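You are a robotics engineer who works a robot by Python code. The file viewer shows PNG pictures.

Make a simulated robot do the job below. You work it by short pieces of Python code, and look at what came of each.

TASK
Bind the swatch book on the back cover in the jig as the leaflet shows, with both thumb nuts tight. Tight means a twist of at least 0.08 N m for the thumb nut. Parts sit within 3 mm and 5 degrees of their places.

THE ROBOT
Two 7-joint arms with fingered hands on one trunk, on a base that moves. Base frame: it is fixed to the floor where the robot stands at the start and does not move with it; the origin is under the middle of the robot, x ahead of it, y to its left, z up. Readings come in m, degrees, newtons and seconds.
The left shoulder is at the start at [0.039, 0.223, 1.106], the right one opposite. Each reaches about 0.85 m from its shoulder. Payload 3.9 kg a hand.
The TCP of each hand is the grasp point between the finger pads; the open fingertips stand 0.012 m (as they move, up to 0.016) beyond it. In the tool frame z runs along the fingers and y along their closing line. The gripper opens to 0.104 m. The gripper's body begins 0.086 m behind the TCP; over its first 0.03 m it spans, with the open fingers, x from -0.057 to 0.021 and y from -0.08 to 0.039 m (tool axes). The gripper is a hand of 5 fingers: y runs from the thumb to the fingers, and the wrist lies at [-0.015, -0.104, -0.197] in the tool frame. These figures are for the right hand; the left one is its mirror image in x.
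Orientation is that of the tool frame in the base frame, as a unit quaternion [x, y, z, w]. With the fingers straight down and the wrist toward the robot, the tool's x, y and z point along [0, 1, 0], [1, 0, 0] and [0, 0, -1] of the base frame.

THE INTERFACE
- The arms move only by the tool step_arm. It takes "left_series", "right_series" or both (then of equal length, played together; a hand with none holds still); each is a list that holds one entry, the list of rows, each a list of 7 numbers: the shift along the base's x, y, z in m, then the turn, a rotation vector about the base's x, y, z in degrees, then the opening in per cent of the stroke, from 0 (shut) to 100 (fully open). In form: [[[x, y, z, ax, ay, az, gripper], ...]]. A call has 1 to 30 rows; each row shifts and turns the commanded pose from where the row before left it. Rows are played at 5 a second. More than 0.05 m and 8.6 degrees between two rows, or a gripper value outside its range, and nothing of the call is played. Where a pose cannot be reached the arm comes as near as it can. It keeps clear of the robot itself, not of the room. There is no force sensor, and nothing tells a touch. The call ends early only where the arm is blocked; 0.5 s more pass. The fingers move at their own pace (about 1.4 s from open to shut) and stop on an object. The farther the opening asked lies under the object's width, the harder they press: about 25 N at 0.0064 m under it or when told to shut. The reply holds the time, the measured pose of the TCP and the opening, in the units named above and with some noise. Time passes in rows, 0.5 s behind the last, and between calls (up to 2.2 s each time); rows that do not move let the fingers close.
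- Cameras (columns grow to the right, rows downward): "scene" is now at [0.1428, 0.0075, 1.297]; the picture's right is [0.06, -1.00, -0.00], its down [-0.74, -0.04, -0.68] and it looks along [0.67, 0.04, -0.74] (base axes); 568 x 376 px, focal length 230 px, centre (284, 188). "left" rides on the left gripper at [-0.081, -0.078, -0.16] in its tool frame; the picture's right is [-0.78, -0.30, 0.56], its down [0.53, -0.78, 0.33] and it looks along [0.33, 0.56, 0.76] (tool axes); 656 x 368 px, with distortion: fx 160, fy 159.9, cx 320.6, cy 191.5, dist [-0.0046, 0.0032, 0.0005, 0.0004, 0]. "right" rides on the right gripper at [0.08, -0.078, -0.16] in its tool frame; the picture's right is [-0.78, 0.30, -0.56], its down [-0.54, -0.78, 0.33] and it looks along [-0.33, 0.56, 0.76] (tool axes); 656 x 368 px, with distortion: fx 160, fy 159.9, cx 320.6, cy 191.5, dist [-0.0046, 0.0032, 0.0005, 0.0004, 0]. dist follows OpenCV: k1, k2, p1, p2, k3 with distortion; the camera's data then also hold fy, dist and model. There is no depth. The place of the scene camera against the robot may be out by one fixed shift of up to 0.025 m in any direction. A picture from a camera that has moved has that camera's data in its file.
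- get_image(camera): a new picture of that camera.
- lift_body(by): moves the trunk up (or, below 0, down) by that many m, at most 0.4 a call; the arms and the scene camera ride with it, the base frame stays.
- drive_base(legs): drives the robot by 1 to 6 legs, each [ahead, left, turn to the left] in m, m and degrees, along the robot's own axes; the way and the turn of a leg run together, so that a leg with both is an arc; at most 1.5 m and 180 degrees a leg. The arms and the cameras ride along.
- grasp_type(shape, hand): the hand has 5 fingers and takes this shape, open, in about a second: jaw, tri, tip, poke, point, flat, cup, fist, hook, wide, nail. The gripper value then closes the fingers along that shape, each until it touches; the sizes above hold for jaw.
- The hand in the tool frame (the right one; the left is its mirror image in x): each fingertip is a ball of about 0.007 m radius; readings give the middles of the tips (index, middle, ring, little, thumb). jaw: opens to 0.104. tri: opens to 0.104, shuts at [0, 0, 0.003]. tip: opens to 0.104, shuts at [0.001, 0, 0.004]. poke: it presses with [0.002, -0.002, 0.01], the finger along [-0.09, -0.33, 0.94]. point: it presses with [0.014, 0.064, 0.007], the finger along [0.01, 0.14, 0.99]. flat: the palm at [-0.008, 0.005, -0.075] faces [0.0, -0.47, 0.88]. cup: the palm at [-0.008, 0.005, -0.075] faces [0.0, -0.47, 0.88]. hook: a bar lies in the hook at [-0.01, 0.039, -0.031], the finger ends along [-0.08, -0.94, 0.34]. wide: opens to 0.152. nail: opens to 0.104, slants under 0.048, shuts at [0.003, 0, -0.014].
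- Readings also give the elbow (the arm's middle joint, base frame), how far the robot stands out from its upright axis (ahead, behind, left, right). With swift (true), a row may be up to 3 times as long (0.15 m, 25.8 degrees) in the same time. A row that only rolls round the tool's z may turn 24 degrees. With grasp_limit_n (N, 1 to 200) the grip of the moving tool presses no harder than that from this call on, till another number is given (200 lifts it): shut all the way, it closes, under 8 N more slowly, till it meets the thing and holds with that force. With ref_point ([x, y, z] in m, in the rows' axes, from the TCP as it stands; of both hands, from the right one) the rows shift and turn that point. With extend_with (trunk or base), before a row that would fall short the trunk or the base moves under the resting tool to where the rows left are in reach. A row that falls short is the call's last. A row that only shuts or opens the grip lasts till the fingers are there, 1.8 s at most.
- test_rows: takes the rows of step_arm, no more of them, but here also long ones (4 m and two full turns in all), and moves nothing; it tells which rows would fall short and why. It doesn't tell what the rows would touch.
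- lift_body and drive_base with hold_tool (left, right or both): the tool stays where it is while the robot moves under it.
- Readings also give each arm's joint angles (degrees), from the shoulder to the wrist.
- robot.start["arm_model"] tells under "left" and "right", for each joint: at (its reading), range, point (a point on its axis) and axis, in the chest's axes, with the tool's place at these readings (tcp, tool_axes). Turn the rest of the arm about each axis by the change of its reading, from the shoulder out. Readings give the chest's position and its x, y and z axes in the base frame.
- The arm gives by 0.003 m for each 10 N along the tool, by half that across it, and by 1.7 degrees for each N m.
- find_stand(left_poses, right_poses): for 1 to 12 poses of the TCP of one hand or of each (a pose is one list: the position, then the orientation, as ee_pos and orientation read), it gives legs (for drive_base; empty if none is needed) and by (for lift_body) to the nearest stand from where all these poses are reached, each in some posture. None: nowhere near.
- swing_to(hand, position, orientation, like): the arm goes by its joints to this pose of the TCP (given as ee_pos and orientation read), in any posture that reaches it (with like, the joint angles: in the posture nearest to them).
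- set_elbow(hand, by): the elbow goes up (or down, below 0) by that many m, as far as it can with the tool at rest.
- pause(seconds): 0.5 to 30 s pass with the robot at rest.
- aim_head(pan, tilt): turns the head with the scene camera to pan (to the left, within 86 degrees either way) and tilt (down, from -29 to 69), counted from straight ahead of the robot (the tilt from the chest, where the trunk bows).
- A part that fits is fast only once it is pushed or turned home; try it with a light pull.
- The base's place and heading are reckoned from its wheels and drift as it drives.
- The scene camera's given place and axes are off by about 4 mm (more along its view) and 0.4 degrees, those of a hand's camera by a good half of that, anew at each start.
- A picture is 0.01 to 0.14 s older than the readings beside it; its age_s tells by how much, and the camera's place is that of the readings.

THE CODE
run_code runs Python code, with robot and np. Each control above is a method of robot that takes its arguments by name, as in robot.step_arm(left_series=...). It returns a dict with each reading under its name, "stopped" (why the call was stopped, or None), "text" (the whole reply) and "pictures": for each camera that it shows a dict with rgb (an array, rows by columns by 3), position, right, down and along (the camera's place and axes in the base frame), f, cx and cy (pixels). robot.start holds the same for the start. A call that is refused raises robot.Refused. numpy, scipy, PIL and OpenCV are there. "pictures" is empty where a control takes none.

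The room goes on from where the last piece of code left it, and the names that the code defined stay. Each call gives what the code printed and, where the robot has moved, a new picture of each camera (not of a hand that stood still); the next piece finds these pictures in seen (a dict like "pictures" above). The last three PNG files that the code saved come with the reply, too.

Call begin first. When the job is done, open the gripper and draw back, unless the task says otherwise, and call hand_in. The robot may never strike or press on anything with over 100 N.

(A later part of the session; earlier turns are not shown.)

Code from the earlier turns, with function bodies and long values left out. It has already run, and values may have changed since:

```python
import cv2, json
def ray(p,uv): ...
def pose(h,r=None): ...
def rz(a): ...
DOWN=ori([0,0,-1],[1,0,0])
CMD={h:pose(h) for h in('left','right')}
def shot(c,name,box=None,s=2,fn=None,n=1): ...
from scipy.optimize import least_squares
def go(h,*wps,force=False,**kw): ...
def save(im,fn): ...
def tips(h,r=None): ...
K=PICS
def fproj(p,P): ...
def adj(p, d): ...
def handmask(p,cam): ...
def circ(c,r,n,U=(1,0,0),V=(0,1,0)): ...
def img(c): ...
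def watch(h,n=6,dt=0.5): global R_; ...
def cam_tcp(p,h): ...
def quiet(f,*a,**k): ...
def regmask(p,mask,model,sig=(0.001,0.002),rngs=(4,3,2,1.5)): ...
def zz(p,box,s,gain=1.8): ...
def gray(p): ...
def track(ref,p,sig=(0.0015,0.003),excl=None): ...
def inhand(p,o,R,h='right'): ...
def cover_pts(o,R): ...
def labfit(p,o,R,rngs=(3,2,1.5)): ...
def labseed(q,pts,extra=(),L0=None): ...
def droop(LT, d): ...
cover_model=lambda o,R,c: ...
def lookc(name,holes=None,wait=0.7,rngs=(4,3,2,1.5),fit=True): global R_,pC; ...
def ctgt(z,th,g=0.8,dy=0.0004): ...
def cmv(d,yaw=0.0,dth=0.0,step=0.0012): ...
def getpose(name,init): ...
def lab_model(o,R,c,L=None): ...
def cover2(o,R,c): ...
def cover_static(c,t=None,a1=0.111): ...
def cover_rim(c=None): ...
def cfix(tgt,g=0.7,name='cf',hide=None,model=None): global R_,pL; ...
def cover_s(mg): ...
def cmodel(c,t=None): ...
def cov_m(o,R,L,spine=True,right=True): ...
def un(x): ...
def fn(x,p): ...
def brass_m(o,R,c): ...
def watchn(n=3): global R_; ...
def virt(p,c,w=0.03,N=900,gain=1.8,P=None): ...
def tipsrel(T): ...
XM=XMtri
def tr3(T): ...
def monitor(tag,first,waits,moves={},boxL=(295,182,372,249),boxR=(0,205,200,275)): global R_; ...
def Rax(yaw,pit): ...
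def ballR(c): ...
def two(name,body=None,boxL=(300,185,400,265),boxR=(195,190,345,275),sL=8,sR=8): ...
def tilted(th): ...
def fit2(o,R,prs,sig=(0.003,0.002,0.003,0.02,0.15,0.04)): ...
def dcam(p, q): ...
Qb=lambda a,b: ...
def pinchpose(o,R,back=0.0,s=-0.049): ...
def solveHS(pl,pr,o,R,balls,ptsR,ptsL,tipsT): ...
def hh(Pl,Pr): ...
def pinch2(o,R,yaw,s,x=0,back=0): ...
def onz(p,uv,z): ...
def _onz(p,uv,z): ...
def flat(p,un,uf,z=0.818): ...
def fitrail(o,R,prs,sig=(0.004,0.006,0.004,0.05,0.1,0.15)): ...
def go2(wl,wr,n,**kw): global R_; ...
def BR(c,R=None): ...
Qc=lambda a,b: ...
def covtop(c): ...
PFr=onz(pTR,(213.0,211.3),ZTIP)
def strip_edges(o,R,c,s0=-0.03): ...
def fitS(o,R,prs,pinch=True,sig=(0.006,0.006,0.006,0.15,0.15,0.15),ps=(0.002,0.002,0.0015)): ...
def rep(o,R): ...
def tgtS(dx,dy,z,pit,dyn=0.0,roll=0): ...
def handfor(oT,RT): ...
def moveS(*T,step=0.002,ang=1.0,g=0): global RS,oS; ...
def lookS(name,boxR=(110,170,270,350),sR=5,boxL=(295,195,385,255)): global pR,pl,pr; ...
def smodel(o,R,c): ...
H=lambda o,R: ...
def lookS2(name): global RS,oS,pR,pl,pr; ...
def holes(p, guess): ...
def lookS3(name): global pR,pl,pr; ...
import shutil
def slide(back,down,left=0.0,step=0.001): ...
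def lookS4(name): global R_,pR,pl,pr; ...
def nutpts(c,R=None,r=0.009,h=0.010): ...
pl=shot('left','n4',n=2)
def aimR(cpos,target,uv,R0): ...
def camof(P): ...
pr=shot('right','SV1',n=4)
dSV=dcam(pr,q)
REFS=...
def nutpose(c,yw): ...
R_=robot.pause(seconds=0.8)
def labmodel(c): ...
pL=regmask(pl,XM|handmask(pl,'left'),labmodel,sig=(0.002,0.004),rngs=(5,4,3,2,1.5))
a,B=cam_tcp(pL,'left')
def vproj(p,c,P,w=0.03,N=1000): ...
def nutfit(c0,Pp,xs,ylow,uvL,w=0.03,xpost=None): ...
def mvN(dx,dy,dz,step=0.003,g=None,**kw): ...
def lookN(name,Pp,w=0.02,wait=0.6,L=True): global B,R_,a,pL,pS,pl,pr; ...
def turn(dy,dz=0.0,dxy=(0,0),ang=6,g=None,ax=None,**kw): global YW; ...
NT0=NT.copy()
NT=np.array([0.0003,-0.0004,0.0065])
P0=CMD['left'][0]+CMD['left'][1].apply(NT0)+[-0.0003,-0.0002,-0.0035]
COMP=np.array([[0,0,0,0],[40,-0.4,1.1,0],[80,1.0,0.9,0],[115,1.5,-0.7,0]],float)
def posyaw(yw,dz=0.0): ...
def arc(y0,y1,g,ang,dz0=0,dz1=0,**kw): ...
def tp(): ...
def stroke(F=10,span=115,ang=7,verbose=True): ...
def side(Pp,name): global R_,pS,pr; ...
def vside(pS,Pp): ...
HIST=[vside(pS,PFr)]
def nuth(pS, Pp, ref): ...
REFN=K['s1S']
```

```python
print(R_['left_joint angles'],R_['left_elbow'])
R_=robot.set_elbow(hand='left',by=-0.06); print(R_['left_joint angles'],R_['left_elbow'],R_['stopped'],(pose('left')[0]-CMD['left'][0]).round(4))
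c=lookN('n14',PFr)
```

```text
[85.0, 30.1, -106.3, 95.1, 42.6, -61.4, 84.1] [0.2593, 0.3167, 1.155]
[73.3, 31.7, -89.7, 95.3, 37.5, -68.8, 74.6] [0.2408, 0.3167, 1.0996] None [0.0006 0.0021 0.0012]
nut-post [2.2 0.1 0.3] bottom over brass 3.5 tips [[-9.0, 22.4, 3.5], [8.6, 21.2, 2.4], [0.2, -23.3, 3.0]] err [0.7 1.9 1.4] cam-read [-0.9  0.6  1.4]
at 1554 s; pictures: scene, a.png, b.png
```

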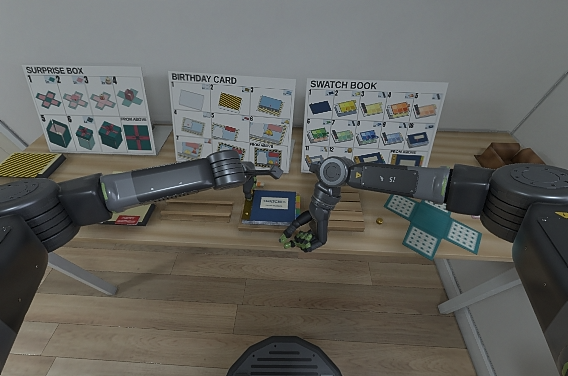

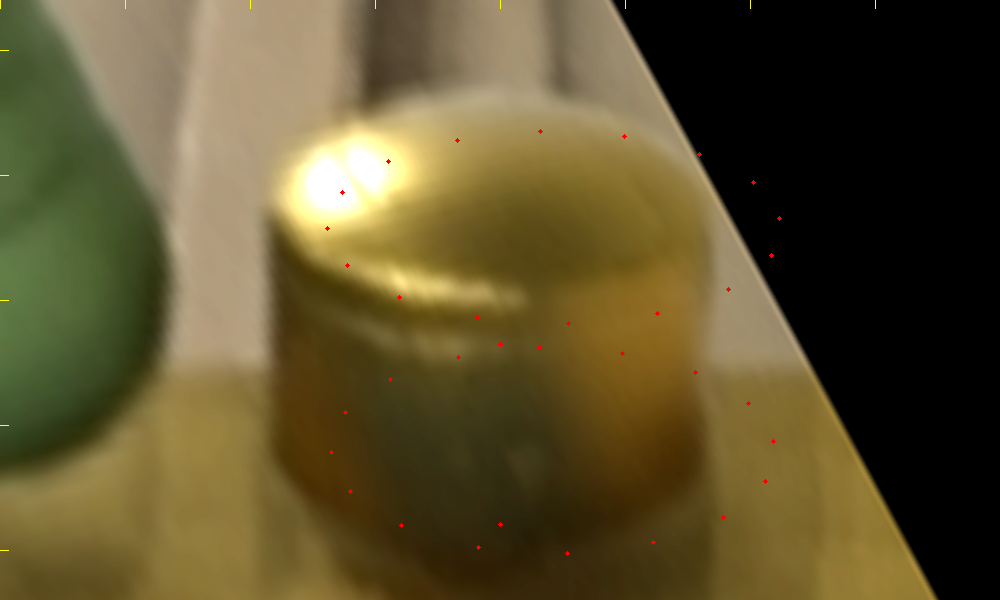

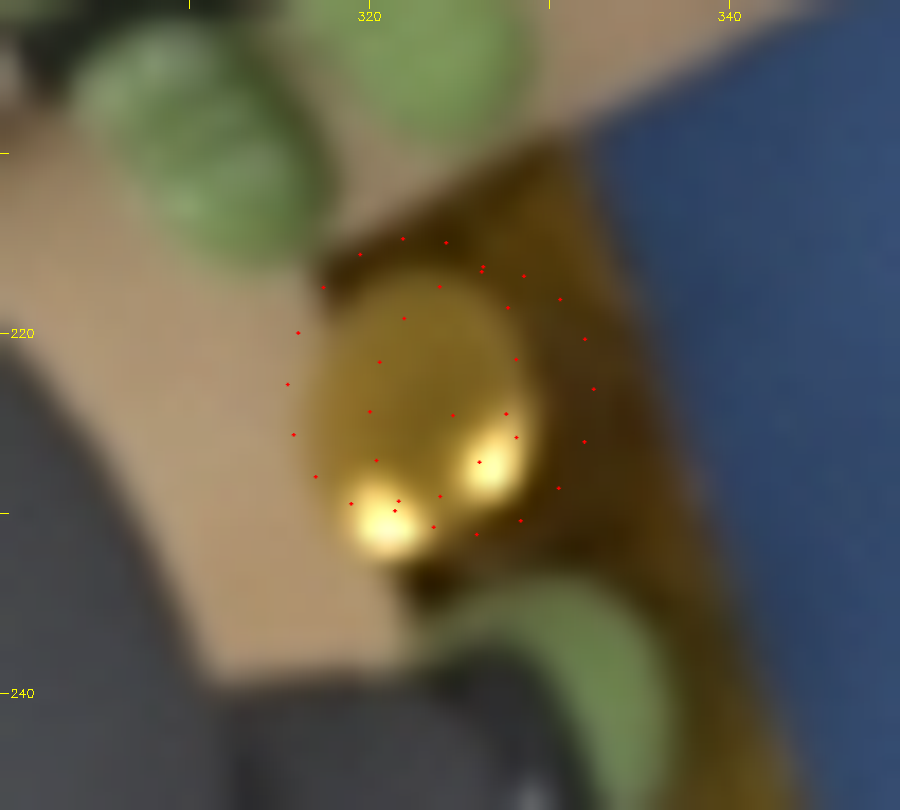

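```python
def camnut():
    global pl,pL,a,B
    pl=shot('left','cn',n=3); pL=quiet(regmask,pl,XM|handmask(pl,'left'),labmodel,sig=(0.002,0.004),rngs=(5,4,3,2,1.5)); a,B=cam_tcp(pL,'left'); return a+B.apply(NT)
def centre(Pp,zb,off=(-0.4,-0.1),g=28):
    global P0,R_
    for i in range(2):
        c=camnut(); e=np.r_[(c-Pp)[:2]*1000-off,(c[2]-0.005-0.8427)*1000-zb]; print('  centre err',e.round(1))
        if np.abs(e[:2]).max()<0.7 and abs(e[2])<1.0: break
        P0=P0-e/1000*[0.9,0.9,0.7]; go('left',(*posyaw(0),g),step=0.002,quiet=True); R_=robot.pause(seconds=0.5)
centre(PFr,2.2)
for i in range(4):
    stroke(10); side(PFr,'s%d'%len(HIST)); HIST.append(vside(pS,PFr)); print('   down mm',nuth(pS,PFr,REFN))
save(np.hstack(HIST[-4:]),'c.png'); print(R_['left_joint angles'],R_['left_elbow'])
```

```text
centre err [2.6 0.2 1.3]
  centre err [0.1 0.1 0.2]
[[-8.8, 11.0, 4.7], [9.1, 12.2, 4.3], [-0.1, -16.1, 3.0]] -> [[-8.6, 6.7, 3.2], [9.2, 7.4, 2.8], [-0.2, -9.8, 2.1]] [0.7 4.3 1.5] [-0.4  0.7  0.5]
   down mm (1.48, np.float64(0.44), 0.997)
[[-8.6, 10.5, 4.9], [8.5, 20.0, 4.5], [-0.7, -16.0, 4.5]] -> [[-9.3, 4.0, 4.0], [9.1, 12.7, 3.4], [-0.8, -8.9, 1.8]] [-0.3  5.5  2.2] [-0.4  0.7  0.2]
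   down mm (1.82, np.float64(1.0), 0.996)
[[-8.8, 11.2, 3.8], [9.1, 11.4, 4.8], [-0.5, -17.9, 3.1]] -> [[-8.2, 8.5, 4.4], [9.4, 7.6, 3.4], [-2.3, -11.1, 1.8]] [0.8 3.9 2.2] [-0.2  0.5  0.5]
   down mm (1.79, np.float64(1.25), 0.995)
[[-9.4, 11.3, 4.1], [9.4, 8.5, 3.2], [0.3, -14.9, 2.4]] -> [[-9.3, 7.1, 3.5], [8.8, 5.5, 3.9], [-0.7, -9.9, 2.4]] [1.  4.4 1.5] [-0.5  0.2  0.3]
   down mm (2.02, np.float64(1.25), 0.998)
[82.7, 30.7, -103.5, 95.2, 41.4, -62.9, 82.5] [0.2516, 0.3188, 1.1454]
at 1597 s; pictures: scene, c.png
```

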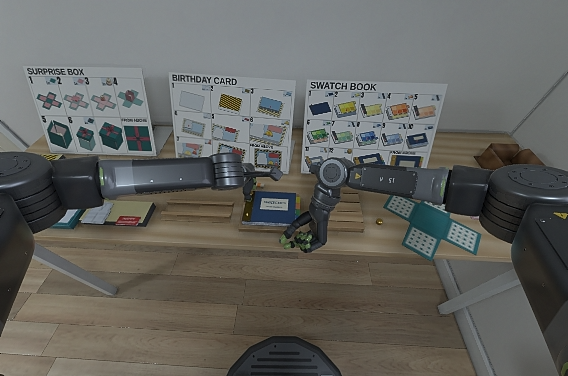

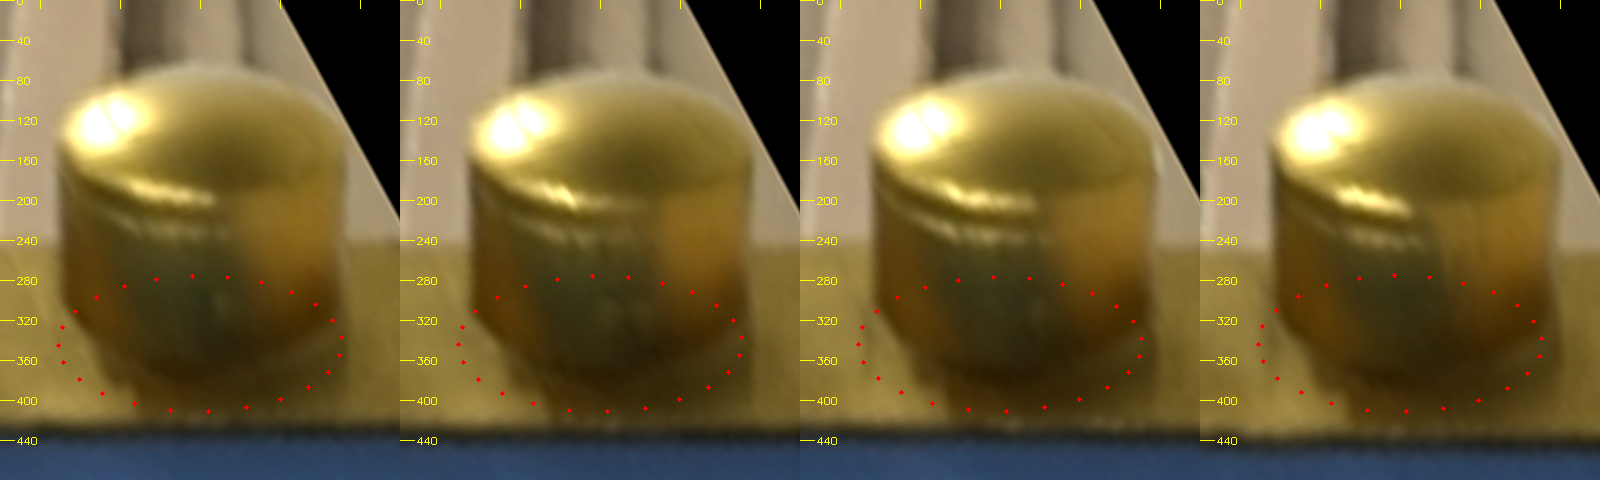

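```python
def shiftof(ra,rb,box,m=6):
    x0,y0,x1,y1=box; f=lambda r:cv2.resize(cv2.cvtColor(r,cv2.COLOR_RGB2GRAY).astype(np.float32),None,fx=4,fy=4,interpolation=cv2.INTER_CUBIC)
    A,Bb=f(ra),f(rb); T=A[y0*4:y1*4,x0*4:x1*4]; X0=max(x0-m,0); r=cv2.matchTemplate(Bb[(y0-m)*4:(y1+m)*4,X0*4:(x1+m)*4],T,cv2.TM_CCOEFF_NORMED); y,x=np.unravel_index(r.argmax(),r.shape)
    sp=lambda a,b,c:0.5*(a-c)/(a-2*b+c)
    try: return ((x+sp(r[y,x-1],r[y,x],r[y,x+1]))/4-(x0-X0),(y+sp(r[y-1,x],r[y,x],r[y+1,x]))/4-m)
    except IndexError: return (np.nan,np.nan)
save(zz(K['s10'],(0,150,220,330),5,1.3),'a.png')
bx={'dome':(44,228,72,246),'npost':(168,234,186,248),'railend':(40,275,100,305),'label':(125,150,200,205),'rack':(320,20,380,70),'jig':(70,40,110,80)}
print(list(bx))
for i in range(1,11):
    print(i,[tuple(float(round(v,2)) for v in shiftof(K['s6']['rgb'],K['s%d'%i]['rgb'],b)) for b in bx.values()])
```

```text
['dome', 'npost', 'railend', 'label', 'rack', 'jig']
1 [(-1.13, 1.56), (0.15, -0.08), (5.54, -1.23), (1.04, 0.12), (0.29, -0.25), (-0.29, 5.19)]
2 [(-1.02, 1.22), (0.01, 0.0), (2.54, -0.69), (1.09, 0.27), (0.22, -0.33), (2.27, 2.78)]
3 [(-0.43, 0.93), (0.41, -0.17), (4.72, -1.17), (0.58, -0.1), (0.12, 0.11), (0.26, 0.77)]
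4 [(-0.75, 1.06), (-0.16, 0.13), (3.3, -0.67), (-0.24, 0.45), (0.09, 0.03), (-0.25, 1.24)]
5 [(-0.64, 0.69), (-0.18, 0.15), (1.83, -0.49), (-0.32, 0.46), (0.04, 0.01), (0.29, 0.3)]
6 [(-0.0, 0.0), (-0.0, -0.0), (-0.0, -0.0), (-0.0, 0.0), (0.0, 0.0), (-0.0, -0.0)]
7 [(0.89, -0.33), (0.78, -0.13), (nan, nan), (0.34, 0.15), (0.05, -0.03), (4.24, -5.88)]
8 [(0.83, -0.87), (0.74, -0.17), (4.68, -1.51), (1.22, 0.36), (0.23, -0.23), (0.74, 2.49)]
9 [(1.46, -1.01), (0.39, 0.17), (3.96, -1.0), (2.66, 1.15), (0.35, -0.13), (5.71, 3.94)]
10 [(1.93, -1.39), (1.09, -0.59), (2.81, -0.81), (3.34, 1.01), (0.01, 0.06), (5.74, 3.96)]
at 1597 s; pictures: a.png
```

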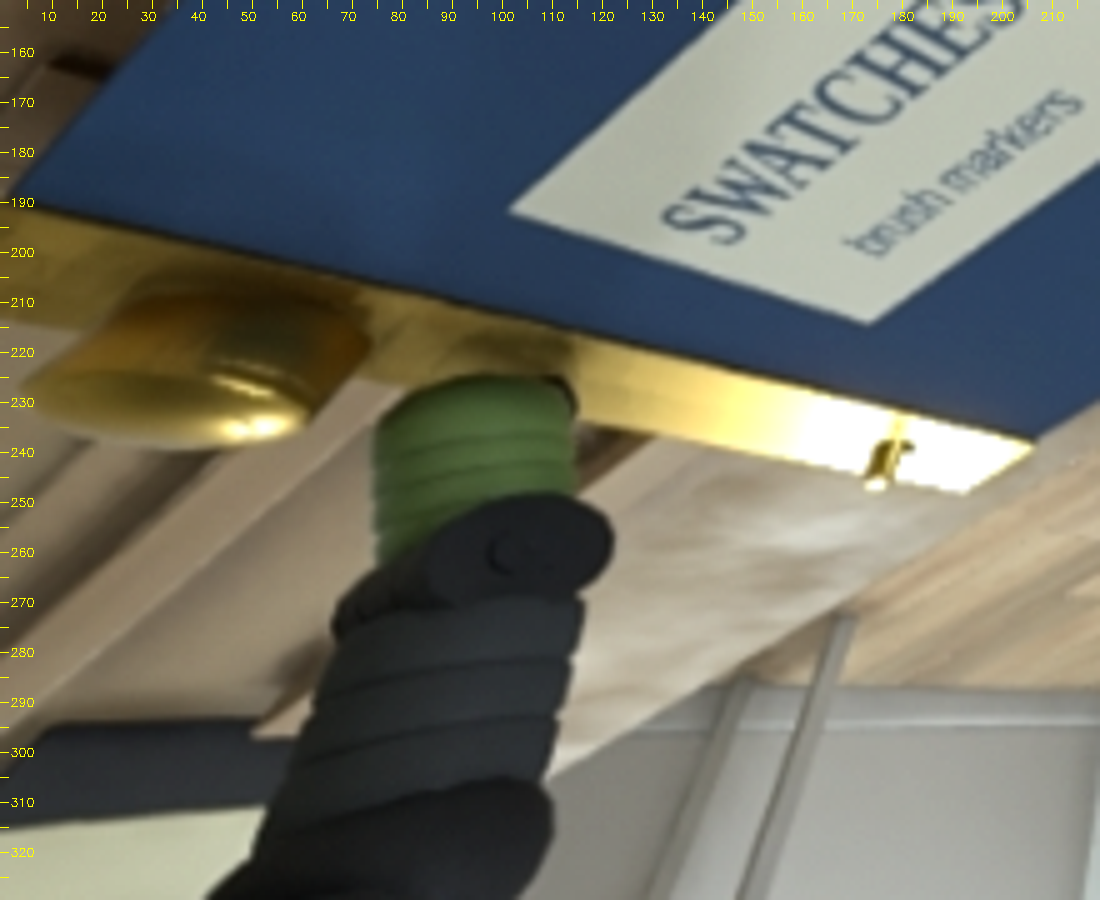

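```python
R_=robot.set_elbow(hand='left',by=-0.05); R_=robot.pause(seconds=0.5)
centre(PFr,2.8)
pSfix=K['s6S']
def vs(p,Pp):
    q=dict(pSfix); q['rgb']=p['rgb']; im=virt(q,Pp+[0,0,-0.001],0.03,720,1.7,P=circ(np.r_[Pp[:2],0.8427],0.009,24)[0]); return im[:,40:580].copy()
ims=[]
go('left',(None,None,0),grasp_limit_n=10,quiet=True); print(tp(),tips('left')[[0,1,4],2].round(4)); ims.append(vs(shot('right','t0',n=2),PFr))
for y0,y1 in((0,-28),(-28,-56),(-56,-84),(-84,-115)):
    arc(y0,y1,0,7); print(y1,tp(),tips('left')[[0,1,4],2].round(4),((pose('left')[0]-CMD['left'][0])*1000).round(1),((camnut()-PFr)*1000).round(1)); ims.append(vs(shot('right','t0',n=2),PFr))
save(zz(pl,(300,202,350,247),18,1.7),'b.png')
go('left',(None,None,28),quiet=True); arc(-115,0,28,8.4); side(PFr,'s11'); ims.append(vs(pr,PFr))
save(np.vstack([np.hstack(ims[:3]),np.hstack(ims[3:])]),'a.png')
print([tuple(float(round(v,2)) for v in shiftof(K['s6']['rgb'],K['s11']['rgb'],bx[k])) for k in('dome','npost','label','rack')])
```

```text
centre err [ 2.8  1.8 -0.9]
  centre err [0.3 0.5 0.3]
[[-8.5, 9.2, 5.7], [9.5, 11.9, 3.7], [0.2, -14.5, 3.1]] [0.8504 0.8525 0.8529]
-28 [[-9.6, 9.0, 5.0], [9.3, 11.0, 3.6], [0.2, -14.5, 3.1]] [0.8511 0.8525 0.853 ] [2.1 4.3 1.4] [ 0.5 -0.4 -0.3]
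-56 [[-9.2, 5.2, 2.0], [8.1, 9.8, 4.1], [-0.9, -8.4, 2.0]] [0.8534 0.8513 0.8534] [1.7 2.9 0.7] [-0.3  0.2 -1. ]
-84 [[-7.9, 3.9, 2.9], [8.1, 7.9, 3.0], [-3.1, -8.3, 2.2]] [0.8523 0.8522 0.853 ] [2.4 4.9 0.5] [-0.9  0.1 -1.4]
-115 [[-8.1, 3.7, 2.9], [9.1, 6.5, 2.7], [-3.1, -8.3, 2.2]] [0.8524 0.8525 0.8529] [2.2 6.3 0.5] [-0.8  1.7  0.2]
[(1.69, -1.75), (0.77, -0.54), (2.56, 0.75), (0.07, -0.02)]
at 1613 s; pictures: scene, b.png, a.png
```

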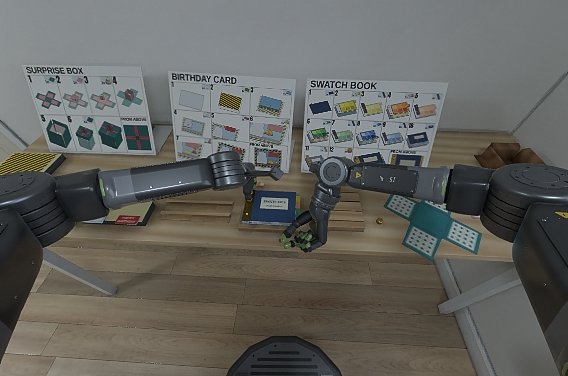

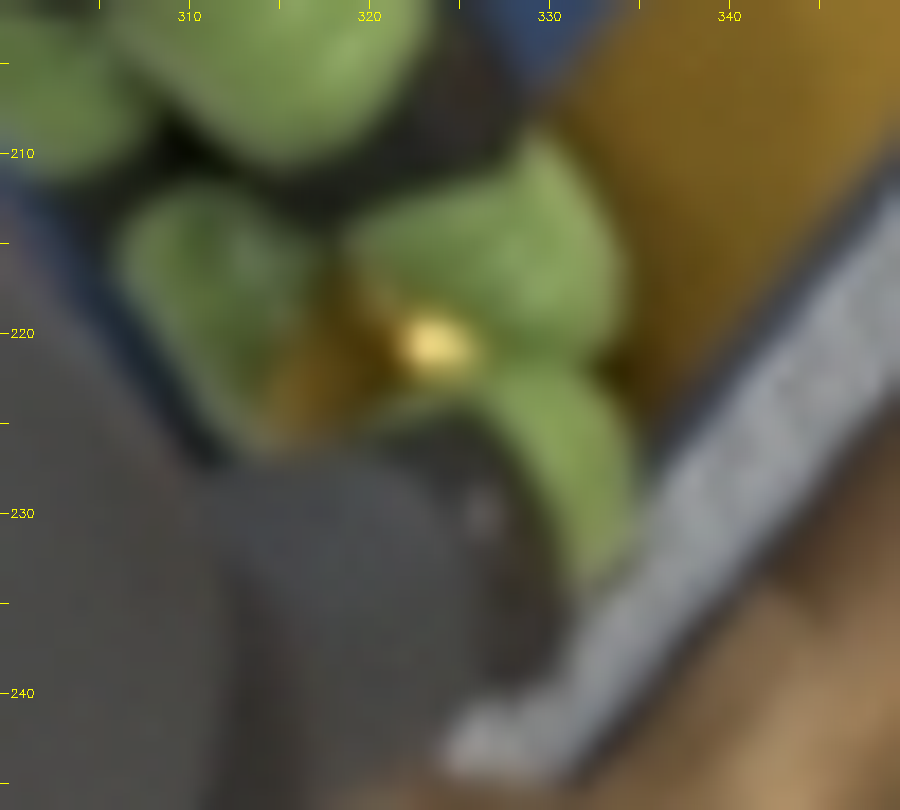

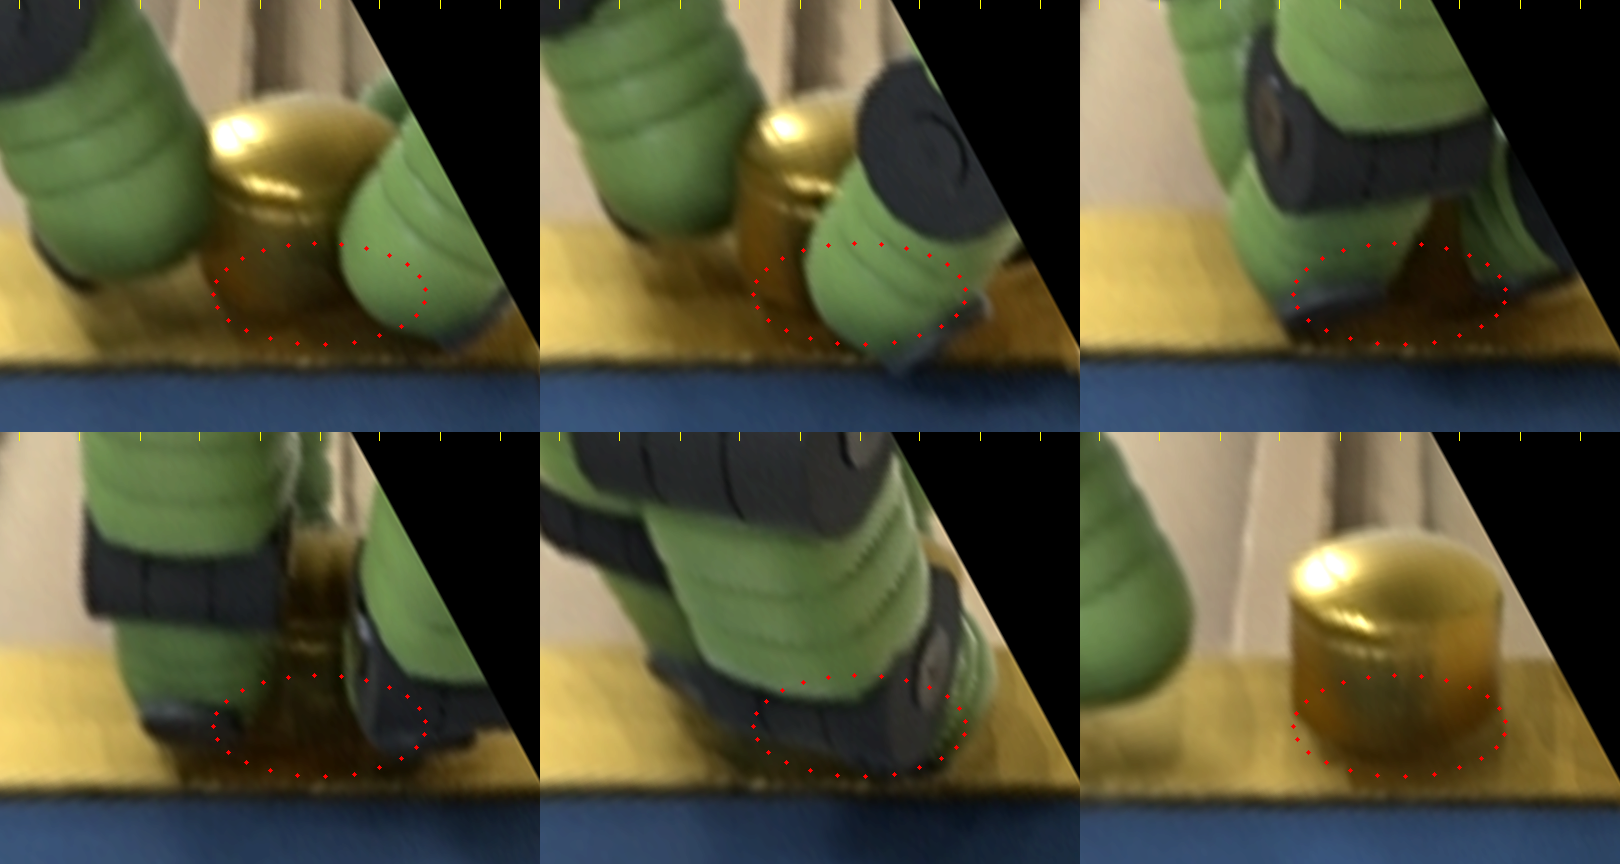

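```python
def raw(name,ref='s6',keys=('dome','npost','label','rack')): return [tuple(float(round(v,2)) for v in shiftof(K[ref]['rgb'],K[name]['rgb'],bx[k])) for k in keys]
def stroke(F=10,span=115,ang=7,g=9):
    go('left',(None,None,g),grasp_limit_n=F,quiet=True); t0=tp()
    arc(0,-span/2,g,ang); tm=tp(); arc(-span/2,-span,g,ang); t1=tp(); e=((pose('left')[0]-CMD['left'][0])*1000).round(1); dr=(pose('left')[1]*CMD['left'][1].inv()).as_rotvec(degrees=True).round(1)
    go('left',(None,None,28),quiet=True); arc(-span,0,28,8.4)
    print(t0,'\n',tm,'\n',t1,e,dr)
P0=P0+[0,-0.0003,0.0007]; COMP[3,2]=-1.6
go('left',(*posyaw(0),28),quiet=True)
NS=12; HIST=[]
for i in range(2):
    stroke(10); side(PFr,'s%d'%NS); print('   ',raw('s%d'%NS)); NS+=1; HIST.append(vs(pr,PFr))
save(np.hstack(HIST),'a.png')
```

```text
[[-7.5, 13.0, 3.1], [8.8, 13.3, 4.4], [-0.1, -13.5, 1.4]] 
 [[-8.2, 11.8, 3.3], [8.8, 12.2, 3.2], [-1.1, -12.7, 1.7]] 
 [[-8.1, 11.2, 3.1], [8.0, 12.4, 4.5], [1.0, -14.0, 1.5]] [2.  6.3 0.9] [-0.5  0.6 -0. ]
    [(2.57, -2.08), (0.89, -0.55), (2.77, 0.81), (0.09, 0.02)]
[[-8.1, 12.0, 4.4], [8.3, 14.0, 3.1], [-0.1, -12.6, 3.0]] 
 [[-9.0, 11.9, 3.7], [7.6, 12.8, 2.8], [-0.2, -11.8, 3.1]] 
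 [[-7.9, 11.6, 4.3], [8.8, 12.2, 2.9], [-0.7, -13.9, 2.5]] [3.  6.1 2. ] [-0.3  0.1 -0. ]
    [(2.35, -2.31), (0.73, -0.47), (2.52, 0.84), (0.04, 0.01)]
at 1636 s; pictures: scene, a.png
```

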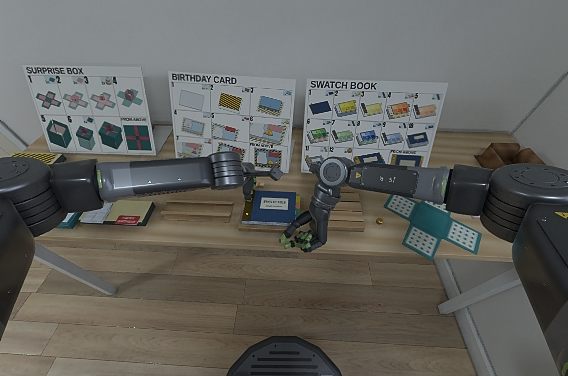

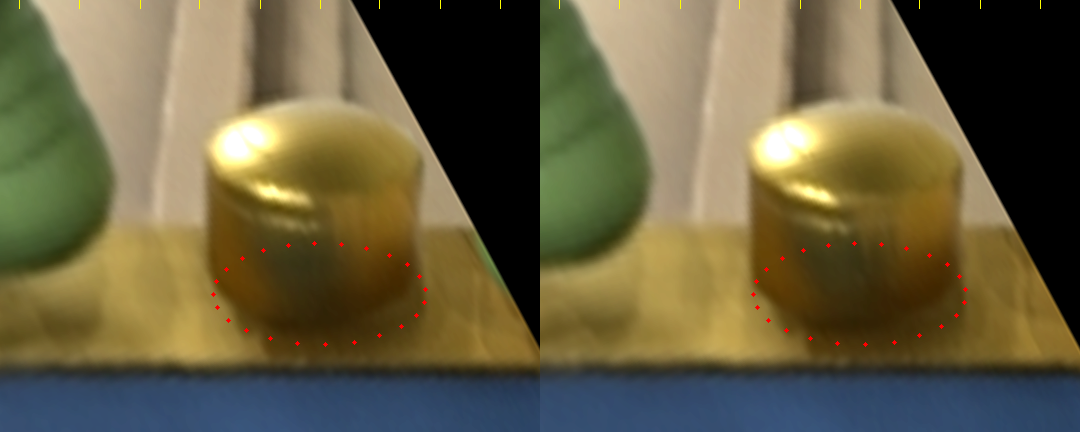

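```python
HIST=[]
for i in range(4):
    stroke(10); side(PFr,'s%d'%NS); print('   ',raw('s%d'%NS)); NS+=1; HIST.append(vs(pr,PFr)[:,120:500])
save(np.hstack(HIST),'a.png'); print(R_['left_joint angles'],R_['left_elbow'])
```

```text
[[-8.4, 13.5, 3.6], [8.9, 12.9, 3.2], [-0.3, -12.7, 1.7]] 
 [[-9.0, 10.1, 2.7], [8.9, 12.9, 3.2], [-1.2, -12.2, 3.0]] 
 [[-8.9, 11.0, 4.5], [8.8, 11.0, 2.7], [1.7, -13.9, 3.5]] [2.5 6.5 0.9] [-0.8  0.2  0.1]
    [(3.27, -2.43), (1.1, -0.51), (3.1, 0.89), (-0.01, -0.02)]
[[-8.9, 11.4, 2.3], [7.8, 13.0, 2.9], [0.4, -12.7, 2.2]] 
 [[-8.2, 10.2, 2.6], [9.7, 12.6, 3.0], [-2.7, -12.2, 2.1]] 
 [[-9.2, 11.6, 3.9], [9.2, 11.7, 3.6], [1.0, -14.6, 3.7]] [3.6 4.5 2.5] [-0.5  0.1 -0.1]
    [(5.09, -2.15), (1.9, -0.31), (4.21, 1.37), (-0.28, 0.13)]
[[-8.2, 11.1, 3.0], [9.2, 13.1, 3.1], [0.2, -12.9, 2.1]] 
 [[-7.8, 11.6, 2.9], [9.2, 13.1, 3.1], [-2.8, -11.7, 2.0]] 
 [[-8.3, 13.1, 4.6], [7.9, 11.1, 1.5], [-0.7, -14.2, 3.3]] [2.9 6.2 1.8] [-0.6  0.   0.2]
    [(5.18, -2.05), (1.91, -0.27), (4.26, 1.5), (-0.31, 0.28)]
[[-8.1, 12.2, 3.2], [9.5, 13.0, 3.4], [0.2, -12.6, 1.9]] 
 [[-7.5, 10.6, 3.7], [8.4, 12.2, 3.5], [-0.6, -13.2, 3.4]] 
 [[-8.3, 10.8, 2.6], [8.4, 12.2, 3.5], [-2.4, -14.2, 2.5]] [1.7 7.2 1.1] [-0.6  0.1 -0.2]
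    [(2.49, -2.3), (0.47, -0.32), (3.07, 1.2), (-0.22, 0.11)]
[89.9, 29.4, -112.3, 96.6, 44.4, -58.7, 87.7] [0.2614, 0.3173, 1.176]
at 1682 s; pictures: scene, a.png
```

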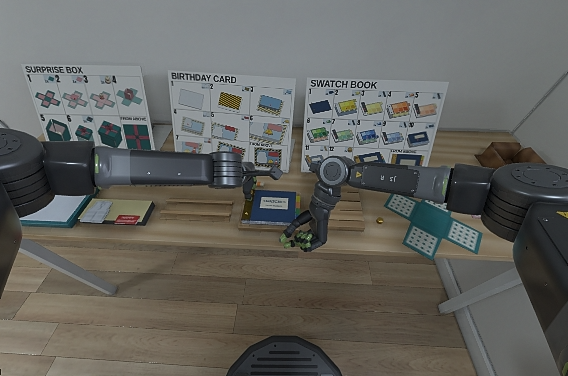

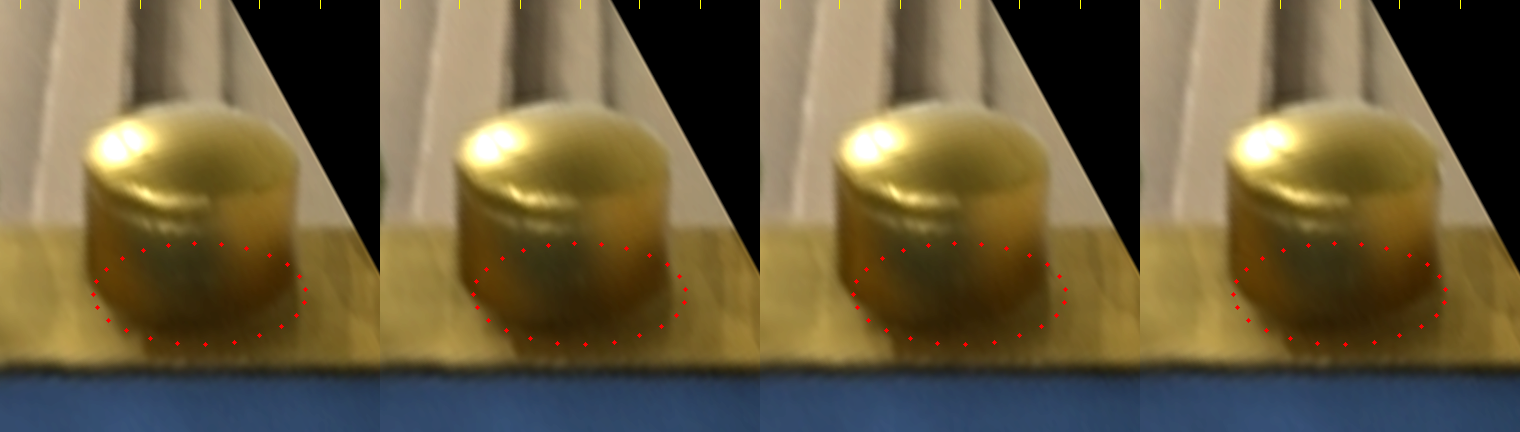

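```python
R_=robot.set_elbow(hand='left',by=-0.07); R_=robot.pause(seconds=0.5)
def camnut():
    global pl,pL,a,B
    pl=shot('left','cn',n=3); pL=quiet(regmask,pl,XM|handmask(pl,'left'),labmodel,sig=(0.002,0.004),rngs=(5,4,3,2,1.5)); a,B=cam_tcp(pL,'left'); return a+B.apply(NT)
centre(PFr,2.8,off=(0.3,-0.1)); c=lookN('n15',PFr)
ps1=shot('scene','sc1',n=2); save(np.hstack([zz(K['sc0'],(230,180,310,240),8,1.3),zz(ps1,(230,180,310,240),8,1.3)]),'c.png')
```

```text
centre err [-0.8  0.4  0.9]
  centre err [ 0.1 -0.3  0.4]
nut-post [ 0.4 -0.4  0. ] bottom over brass 3.2 tips [[-8.5, 21.8, 4.3], [9.0, 21.2, 3.4], [0.1, -21.6, 3.5]] err [2.7 2.9 1.5] cam-read [-0.4  1.6  1.1]
at 1685 s; pictures: scene, a.png, b.png, c.png
```

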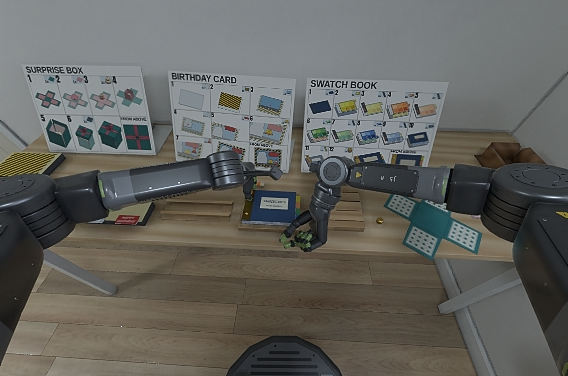

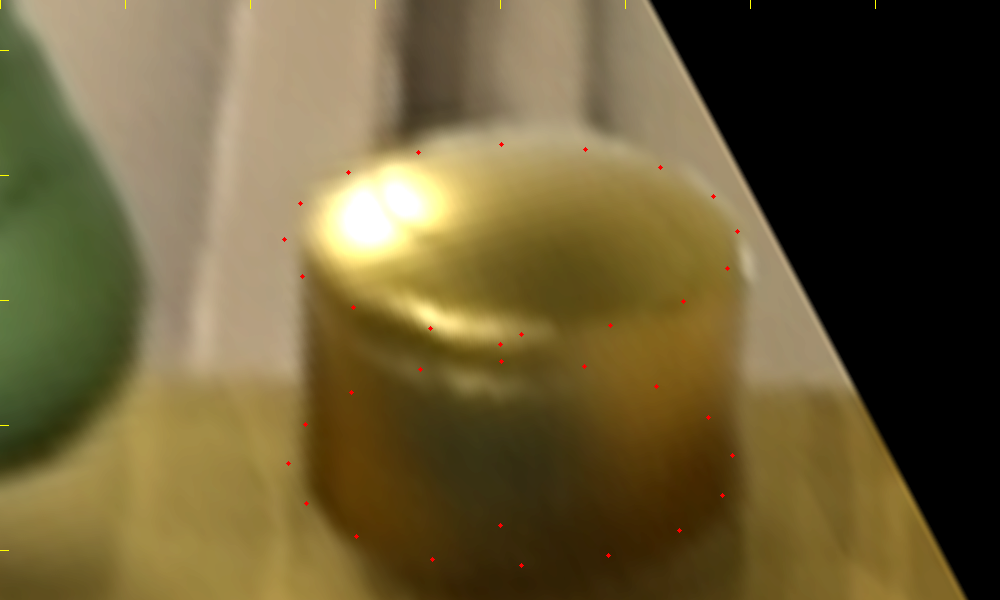

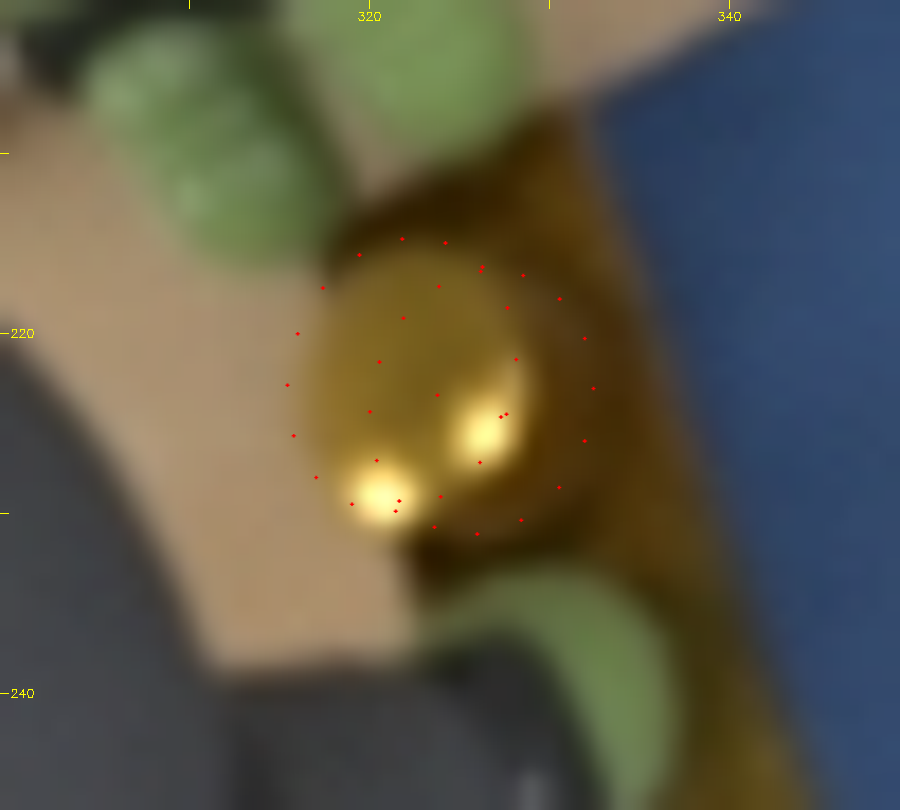

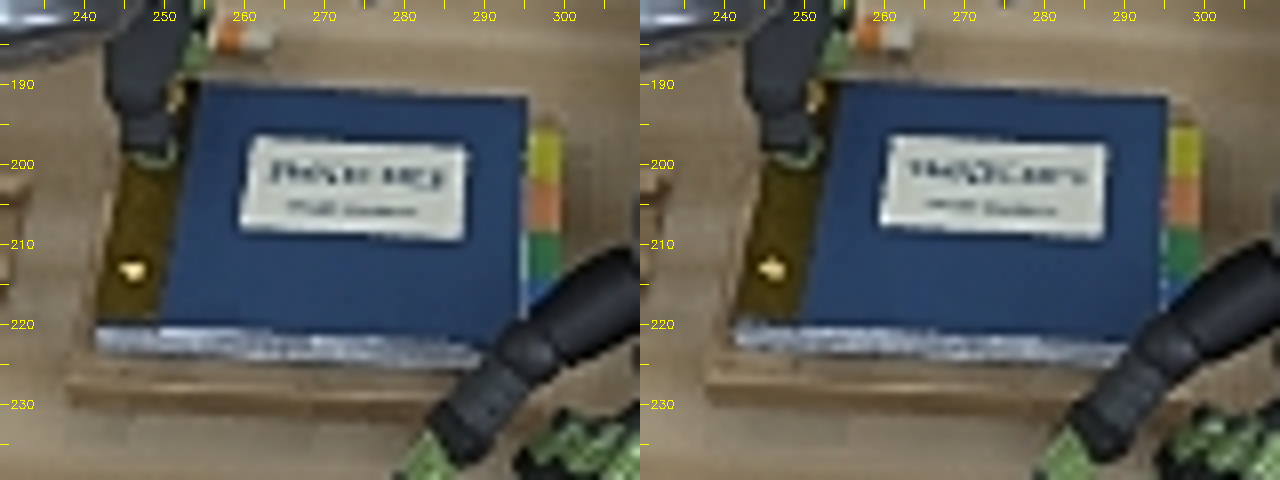

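```python
def relrot(pa,pb,mask):
    ga,gb=gray(pa),gray(pb); f=cv2.goodFeaturesToTrack(ga,300,0.02,6,mask=(mask==0).astype(np.uint8)*255,blockSize=5)
    g,st,_=cv2.calcOpticalFlowPyrLK(ga,gb,f,None,winSize=(13,13),maxLevel=2,criteria=(3,40,0.003)); ok=st[:,0]>0; U0=f[ok,0]; U1=g[ok,0]
    P=[]
    for u in U0:
        o,v=ray(pa,u); t=(0.81-o[2])/v[2] if v[2]<-0.05 else 3; X=o+v*t
        if X[0]<0.39: t=(0-o[2])/v[2] if v[2]<-0.05 else 3
        elif X[0]>0.66: t=(0.66+0.55*(o[2]-0.8)-o[0])/(v[0]-0.55*v[2])
        P.append(o+v*t)
    P=np.array(P); off=U0-fproj(pa,P)
    s=least_squares(lambda x:np.r_[((fproj(adj(pa,x),P)+off-U1)/0.1).ravel(),x/0.01],np.zeros(6),x_scale=1e-3,loss='cauchy'); q=adj(pa,s.x)
    a0,B0_=cam_tcp(pa,'left'); a1_,B1=cam_tcp(q,'left'); return ((a1_-a0)*1000).round(2),(B1*B0_.inv()).as_rotvec(degrees=True).round(3),len(P)
def firm(F,g,span=60,ang=4,Pp=None,y0=0):
    global R_
    go('left',(None,None,g),grasp_limit_n=F,quiet=True); print('closed',tp())
    arc(y0,y0-span/2,g,ang); print('mid',tp()); arc(y0-span/2,y0-span,g,ang); R_=robot.pause(seconds=0.5); print('end',tp())
    pa=shot('left','fa',n=4); Ra=pose('left')[1]
    go('left',(None,None,28),quiet=True); R_=robot.pause(seconds=0.5); pb=shot('left','fb',n=4)
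    m=cv2.dilate((XM|handmask(pa,'left')).astype(np.uint8),np.ones((41,41),np.uint8))
    print('release',relrot(pa,pb,m),(pose('left')[1]*Ra.inv()).as_rotvec(degrees=True).round(2))
    arc(y0-span,0,28,8.4)
P0=P0+[0.0006,-0.0003,-0.0005]; go('left',(*posyaw(0),28),quiet=True)
side(PFr,'s%d'%NS); print('   ',raw('s%d'%NS)); NS+=1; HIST=[vs(pr,PFr)[:,120:500]]
firm(15,5)
side(PFr,'s%d'%NS); print('   ',raw('s%d'%NS)); NS+=1; HIST.append(vs(pr,PFr)[:,120:500])
save(cv2.resize(np.hstack(HIST),None,fx=1.6,fy=1.6,interpolation=cv2.INTER_CUBIC),'a.png')
```

```text
[(2.63, -2.35), (0.5, -0.33), (3.16, 1.19), (0.21, -0.28)]
closed [[-7.7, 10.9, 2.9], [8.1, 11.6, 2.8], [-1.9, -12.9, 2.2]]
mid [[-7.8, 12.2, 3.3], [9.6, 11.0, 2.7], [-2.5, -12.0, 2.1]]
end [[-8.4, 13.0, 4.0], [8.7, 6.0, 2.4], [1.7, -11.7, 2.0]]
release (array([-3.01, -3.02, -0.26]), array([-0.105,  0.331, -0.109]), 300) [-0.03  0.46 -0.1 ]
    [(5.2, -2.15), (1.94, -0.35), (4.19, 1.31), (0.2, -0.2)]
at 1696 s; pictures: scene, a.png
```

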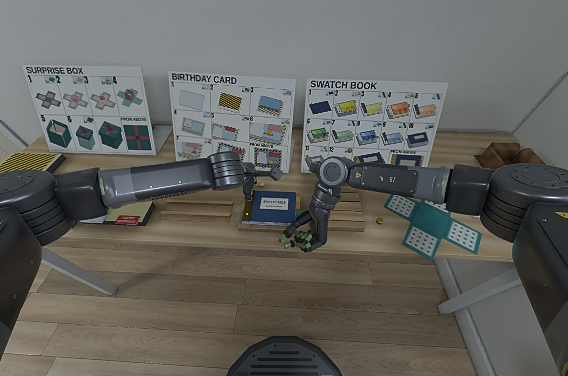

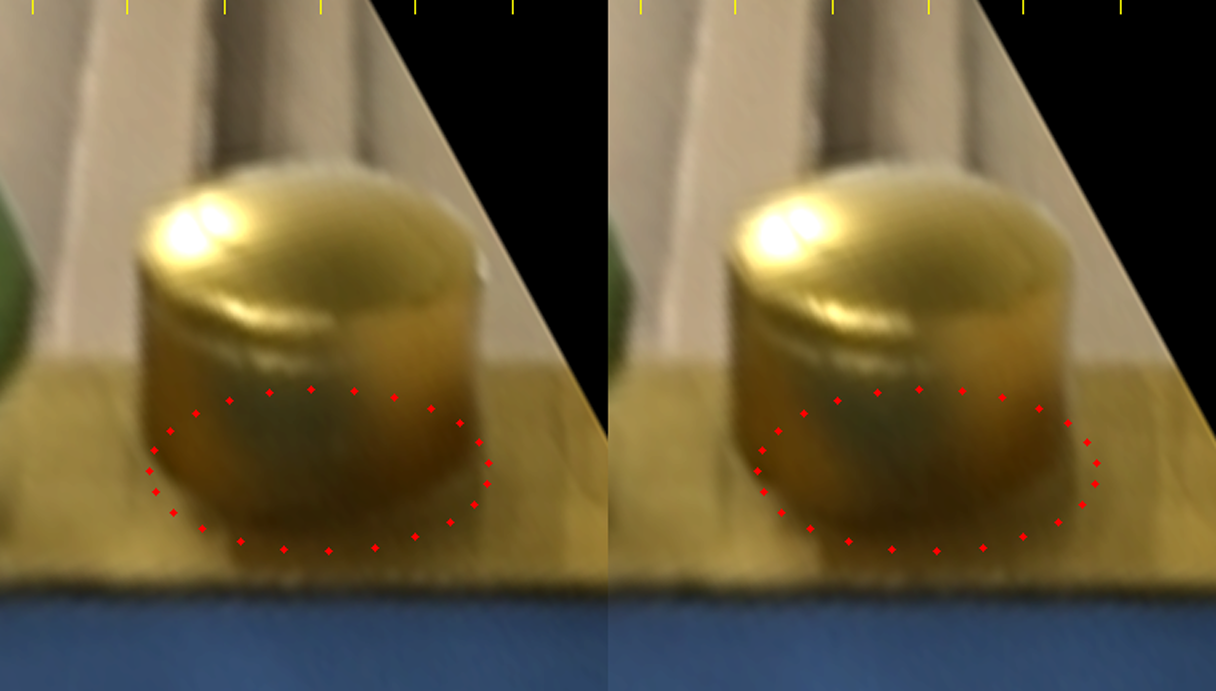

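```python
centre(PFr,2.6,off=(0.6,-0.3))
firm(25,1,span=40,ang=4)
side(PFr,'s%d'%NS); print('   ',raw('s%d'%NS)); NS+=1; HIST.append(vs(pr,PFr)[:,120:500])
save(cv2.resize(np.hstack(HIST),None,fx=1.3,fy=1.3,interpolation=cv2.INTER_CUBIC),'a.png'); save(zz(K['fa'],(300,202,350,247),18,1.7),'b.png')
```

```text
centre err [ 1.5 -0.1 -0.8]
  centre err [0.4 0.  0. ]
closed [[-9.0, 8.7, 4.4], [8.8, 11.0, 3.8], [-1.2, -14.8, 2.5]]
mid [[-9.0, 8.7, 4.4], [10.1, 10.0, 2.4], [-1.9, -12.3, 2.0]]
end [[-10.2, 12.0, 3.7], [11.2, 8.0, 3.5], [-5.4, -10.4, 1.2]]
release (array([ 0.03, -1.53,  0.42]), array([-0.264,  0.154, -0.207]), 262) [-0.25  0.06 -0.16]
    [(2.52, -1.47), (0.57, 0.21), (2.32, 3.59), (0.13, -0.12)]
at 1707 s; pictures: scene, a.png, b.png
```

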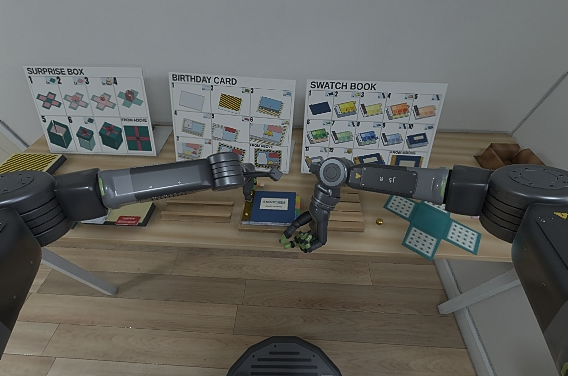

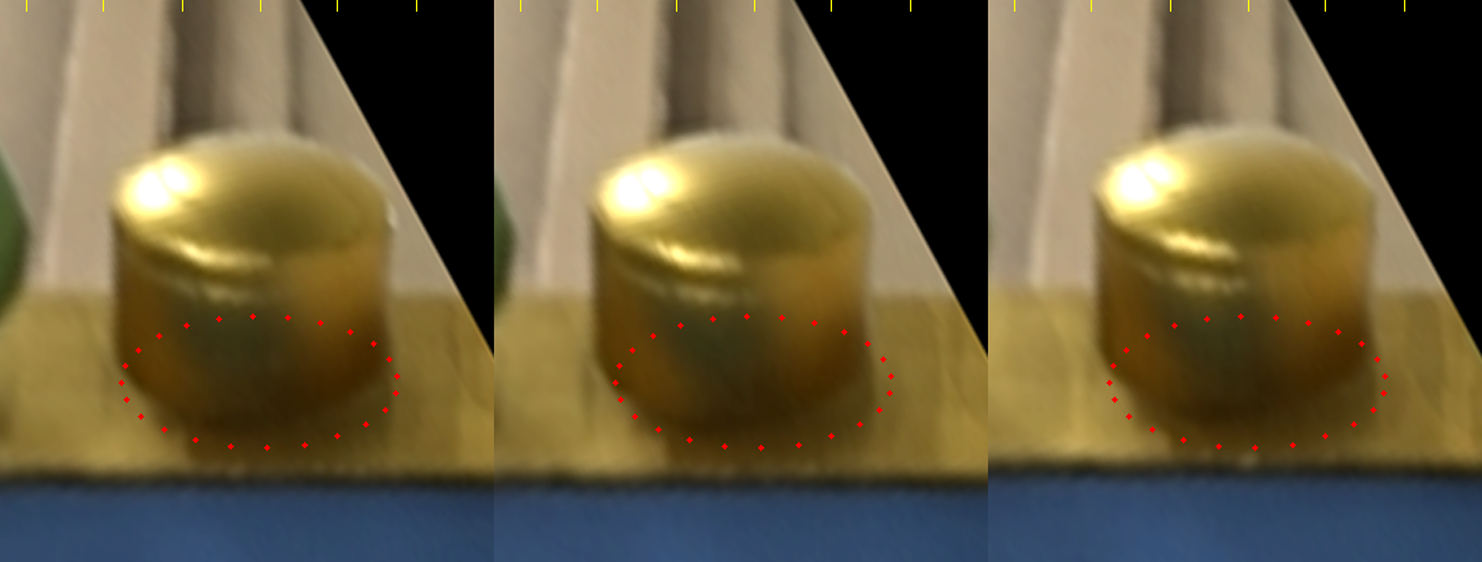

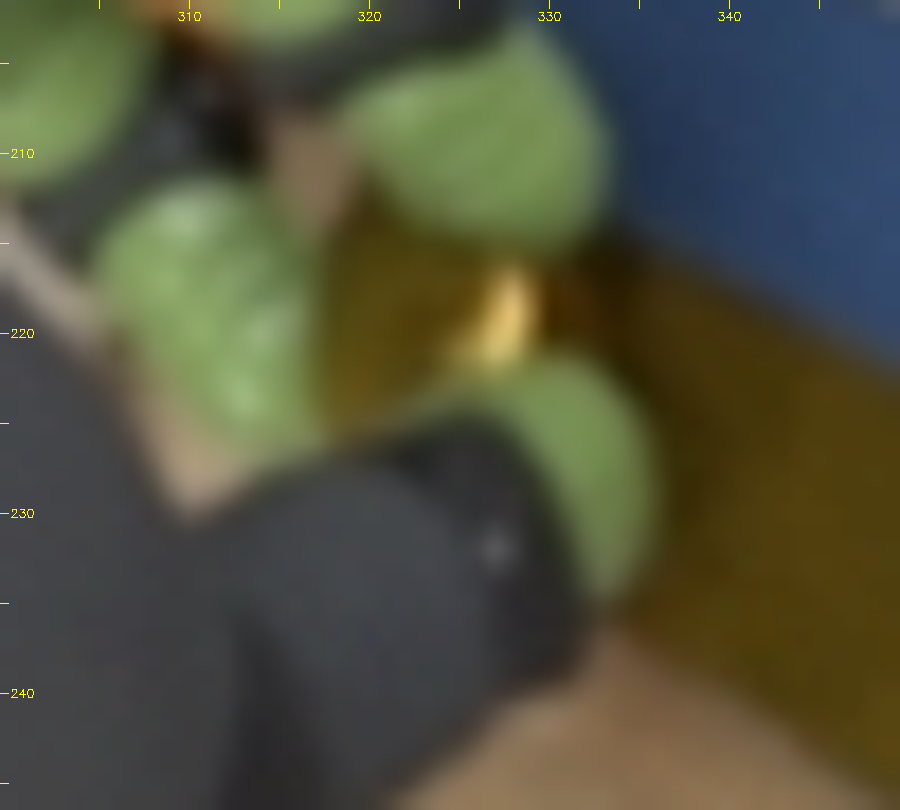

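```python
pa,pb=K['s%d'%(NS-2)],K['s%d'%(NS-1)]
A=zz(pa,(0,0,340,270),3,1.5); Bq=zz(pb,(0,0,340,270),3,1.5); save(A,'a.png'); save(Bq,'b.png')
ga,gb=gray(K['SV1']),gray(pb); im=np.dstack([ga,gb,gb]); im=cv2.resize(im[:270,:340],None,fx=3.5,fy=3.5,interpolation=cv2.INTER_CUBIC); save(np.clip(im.astype(float)*1.6,0,255).astype(np.uint8),'c.png')
```

```text
at 1707 s; pictures: a.png, b.png, c.png
```

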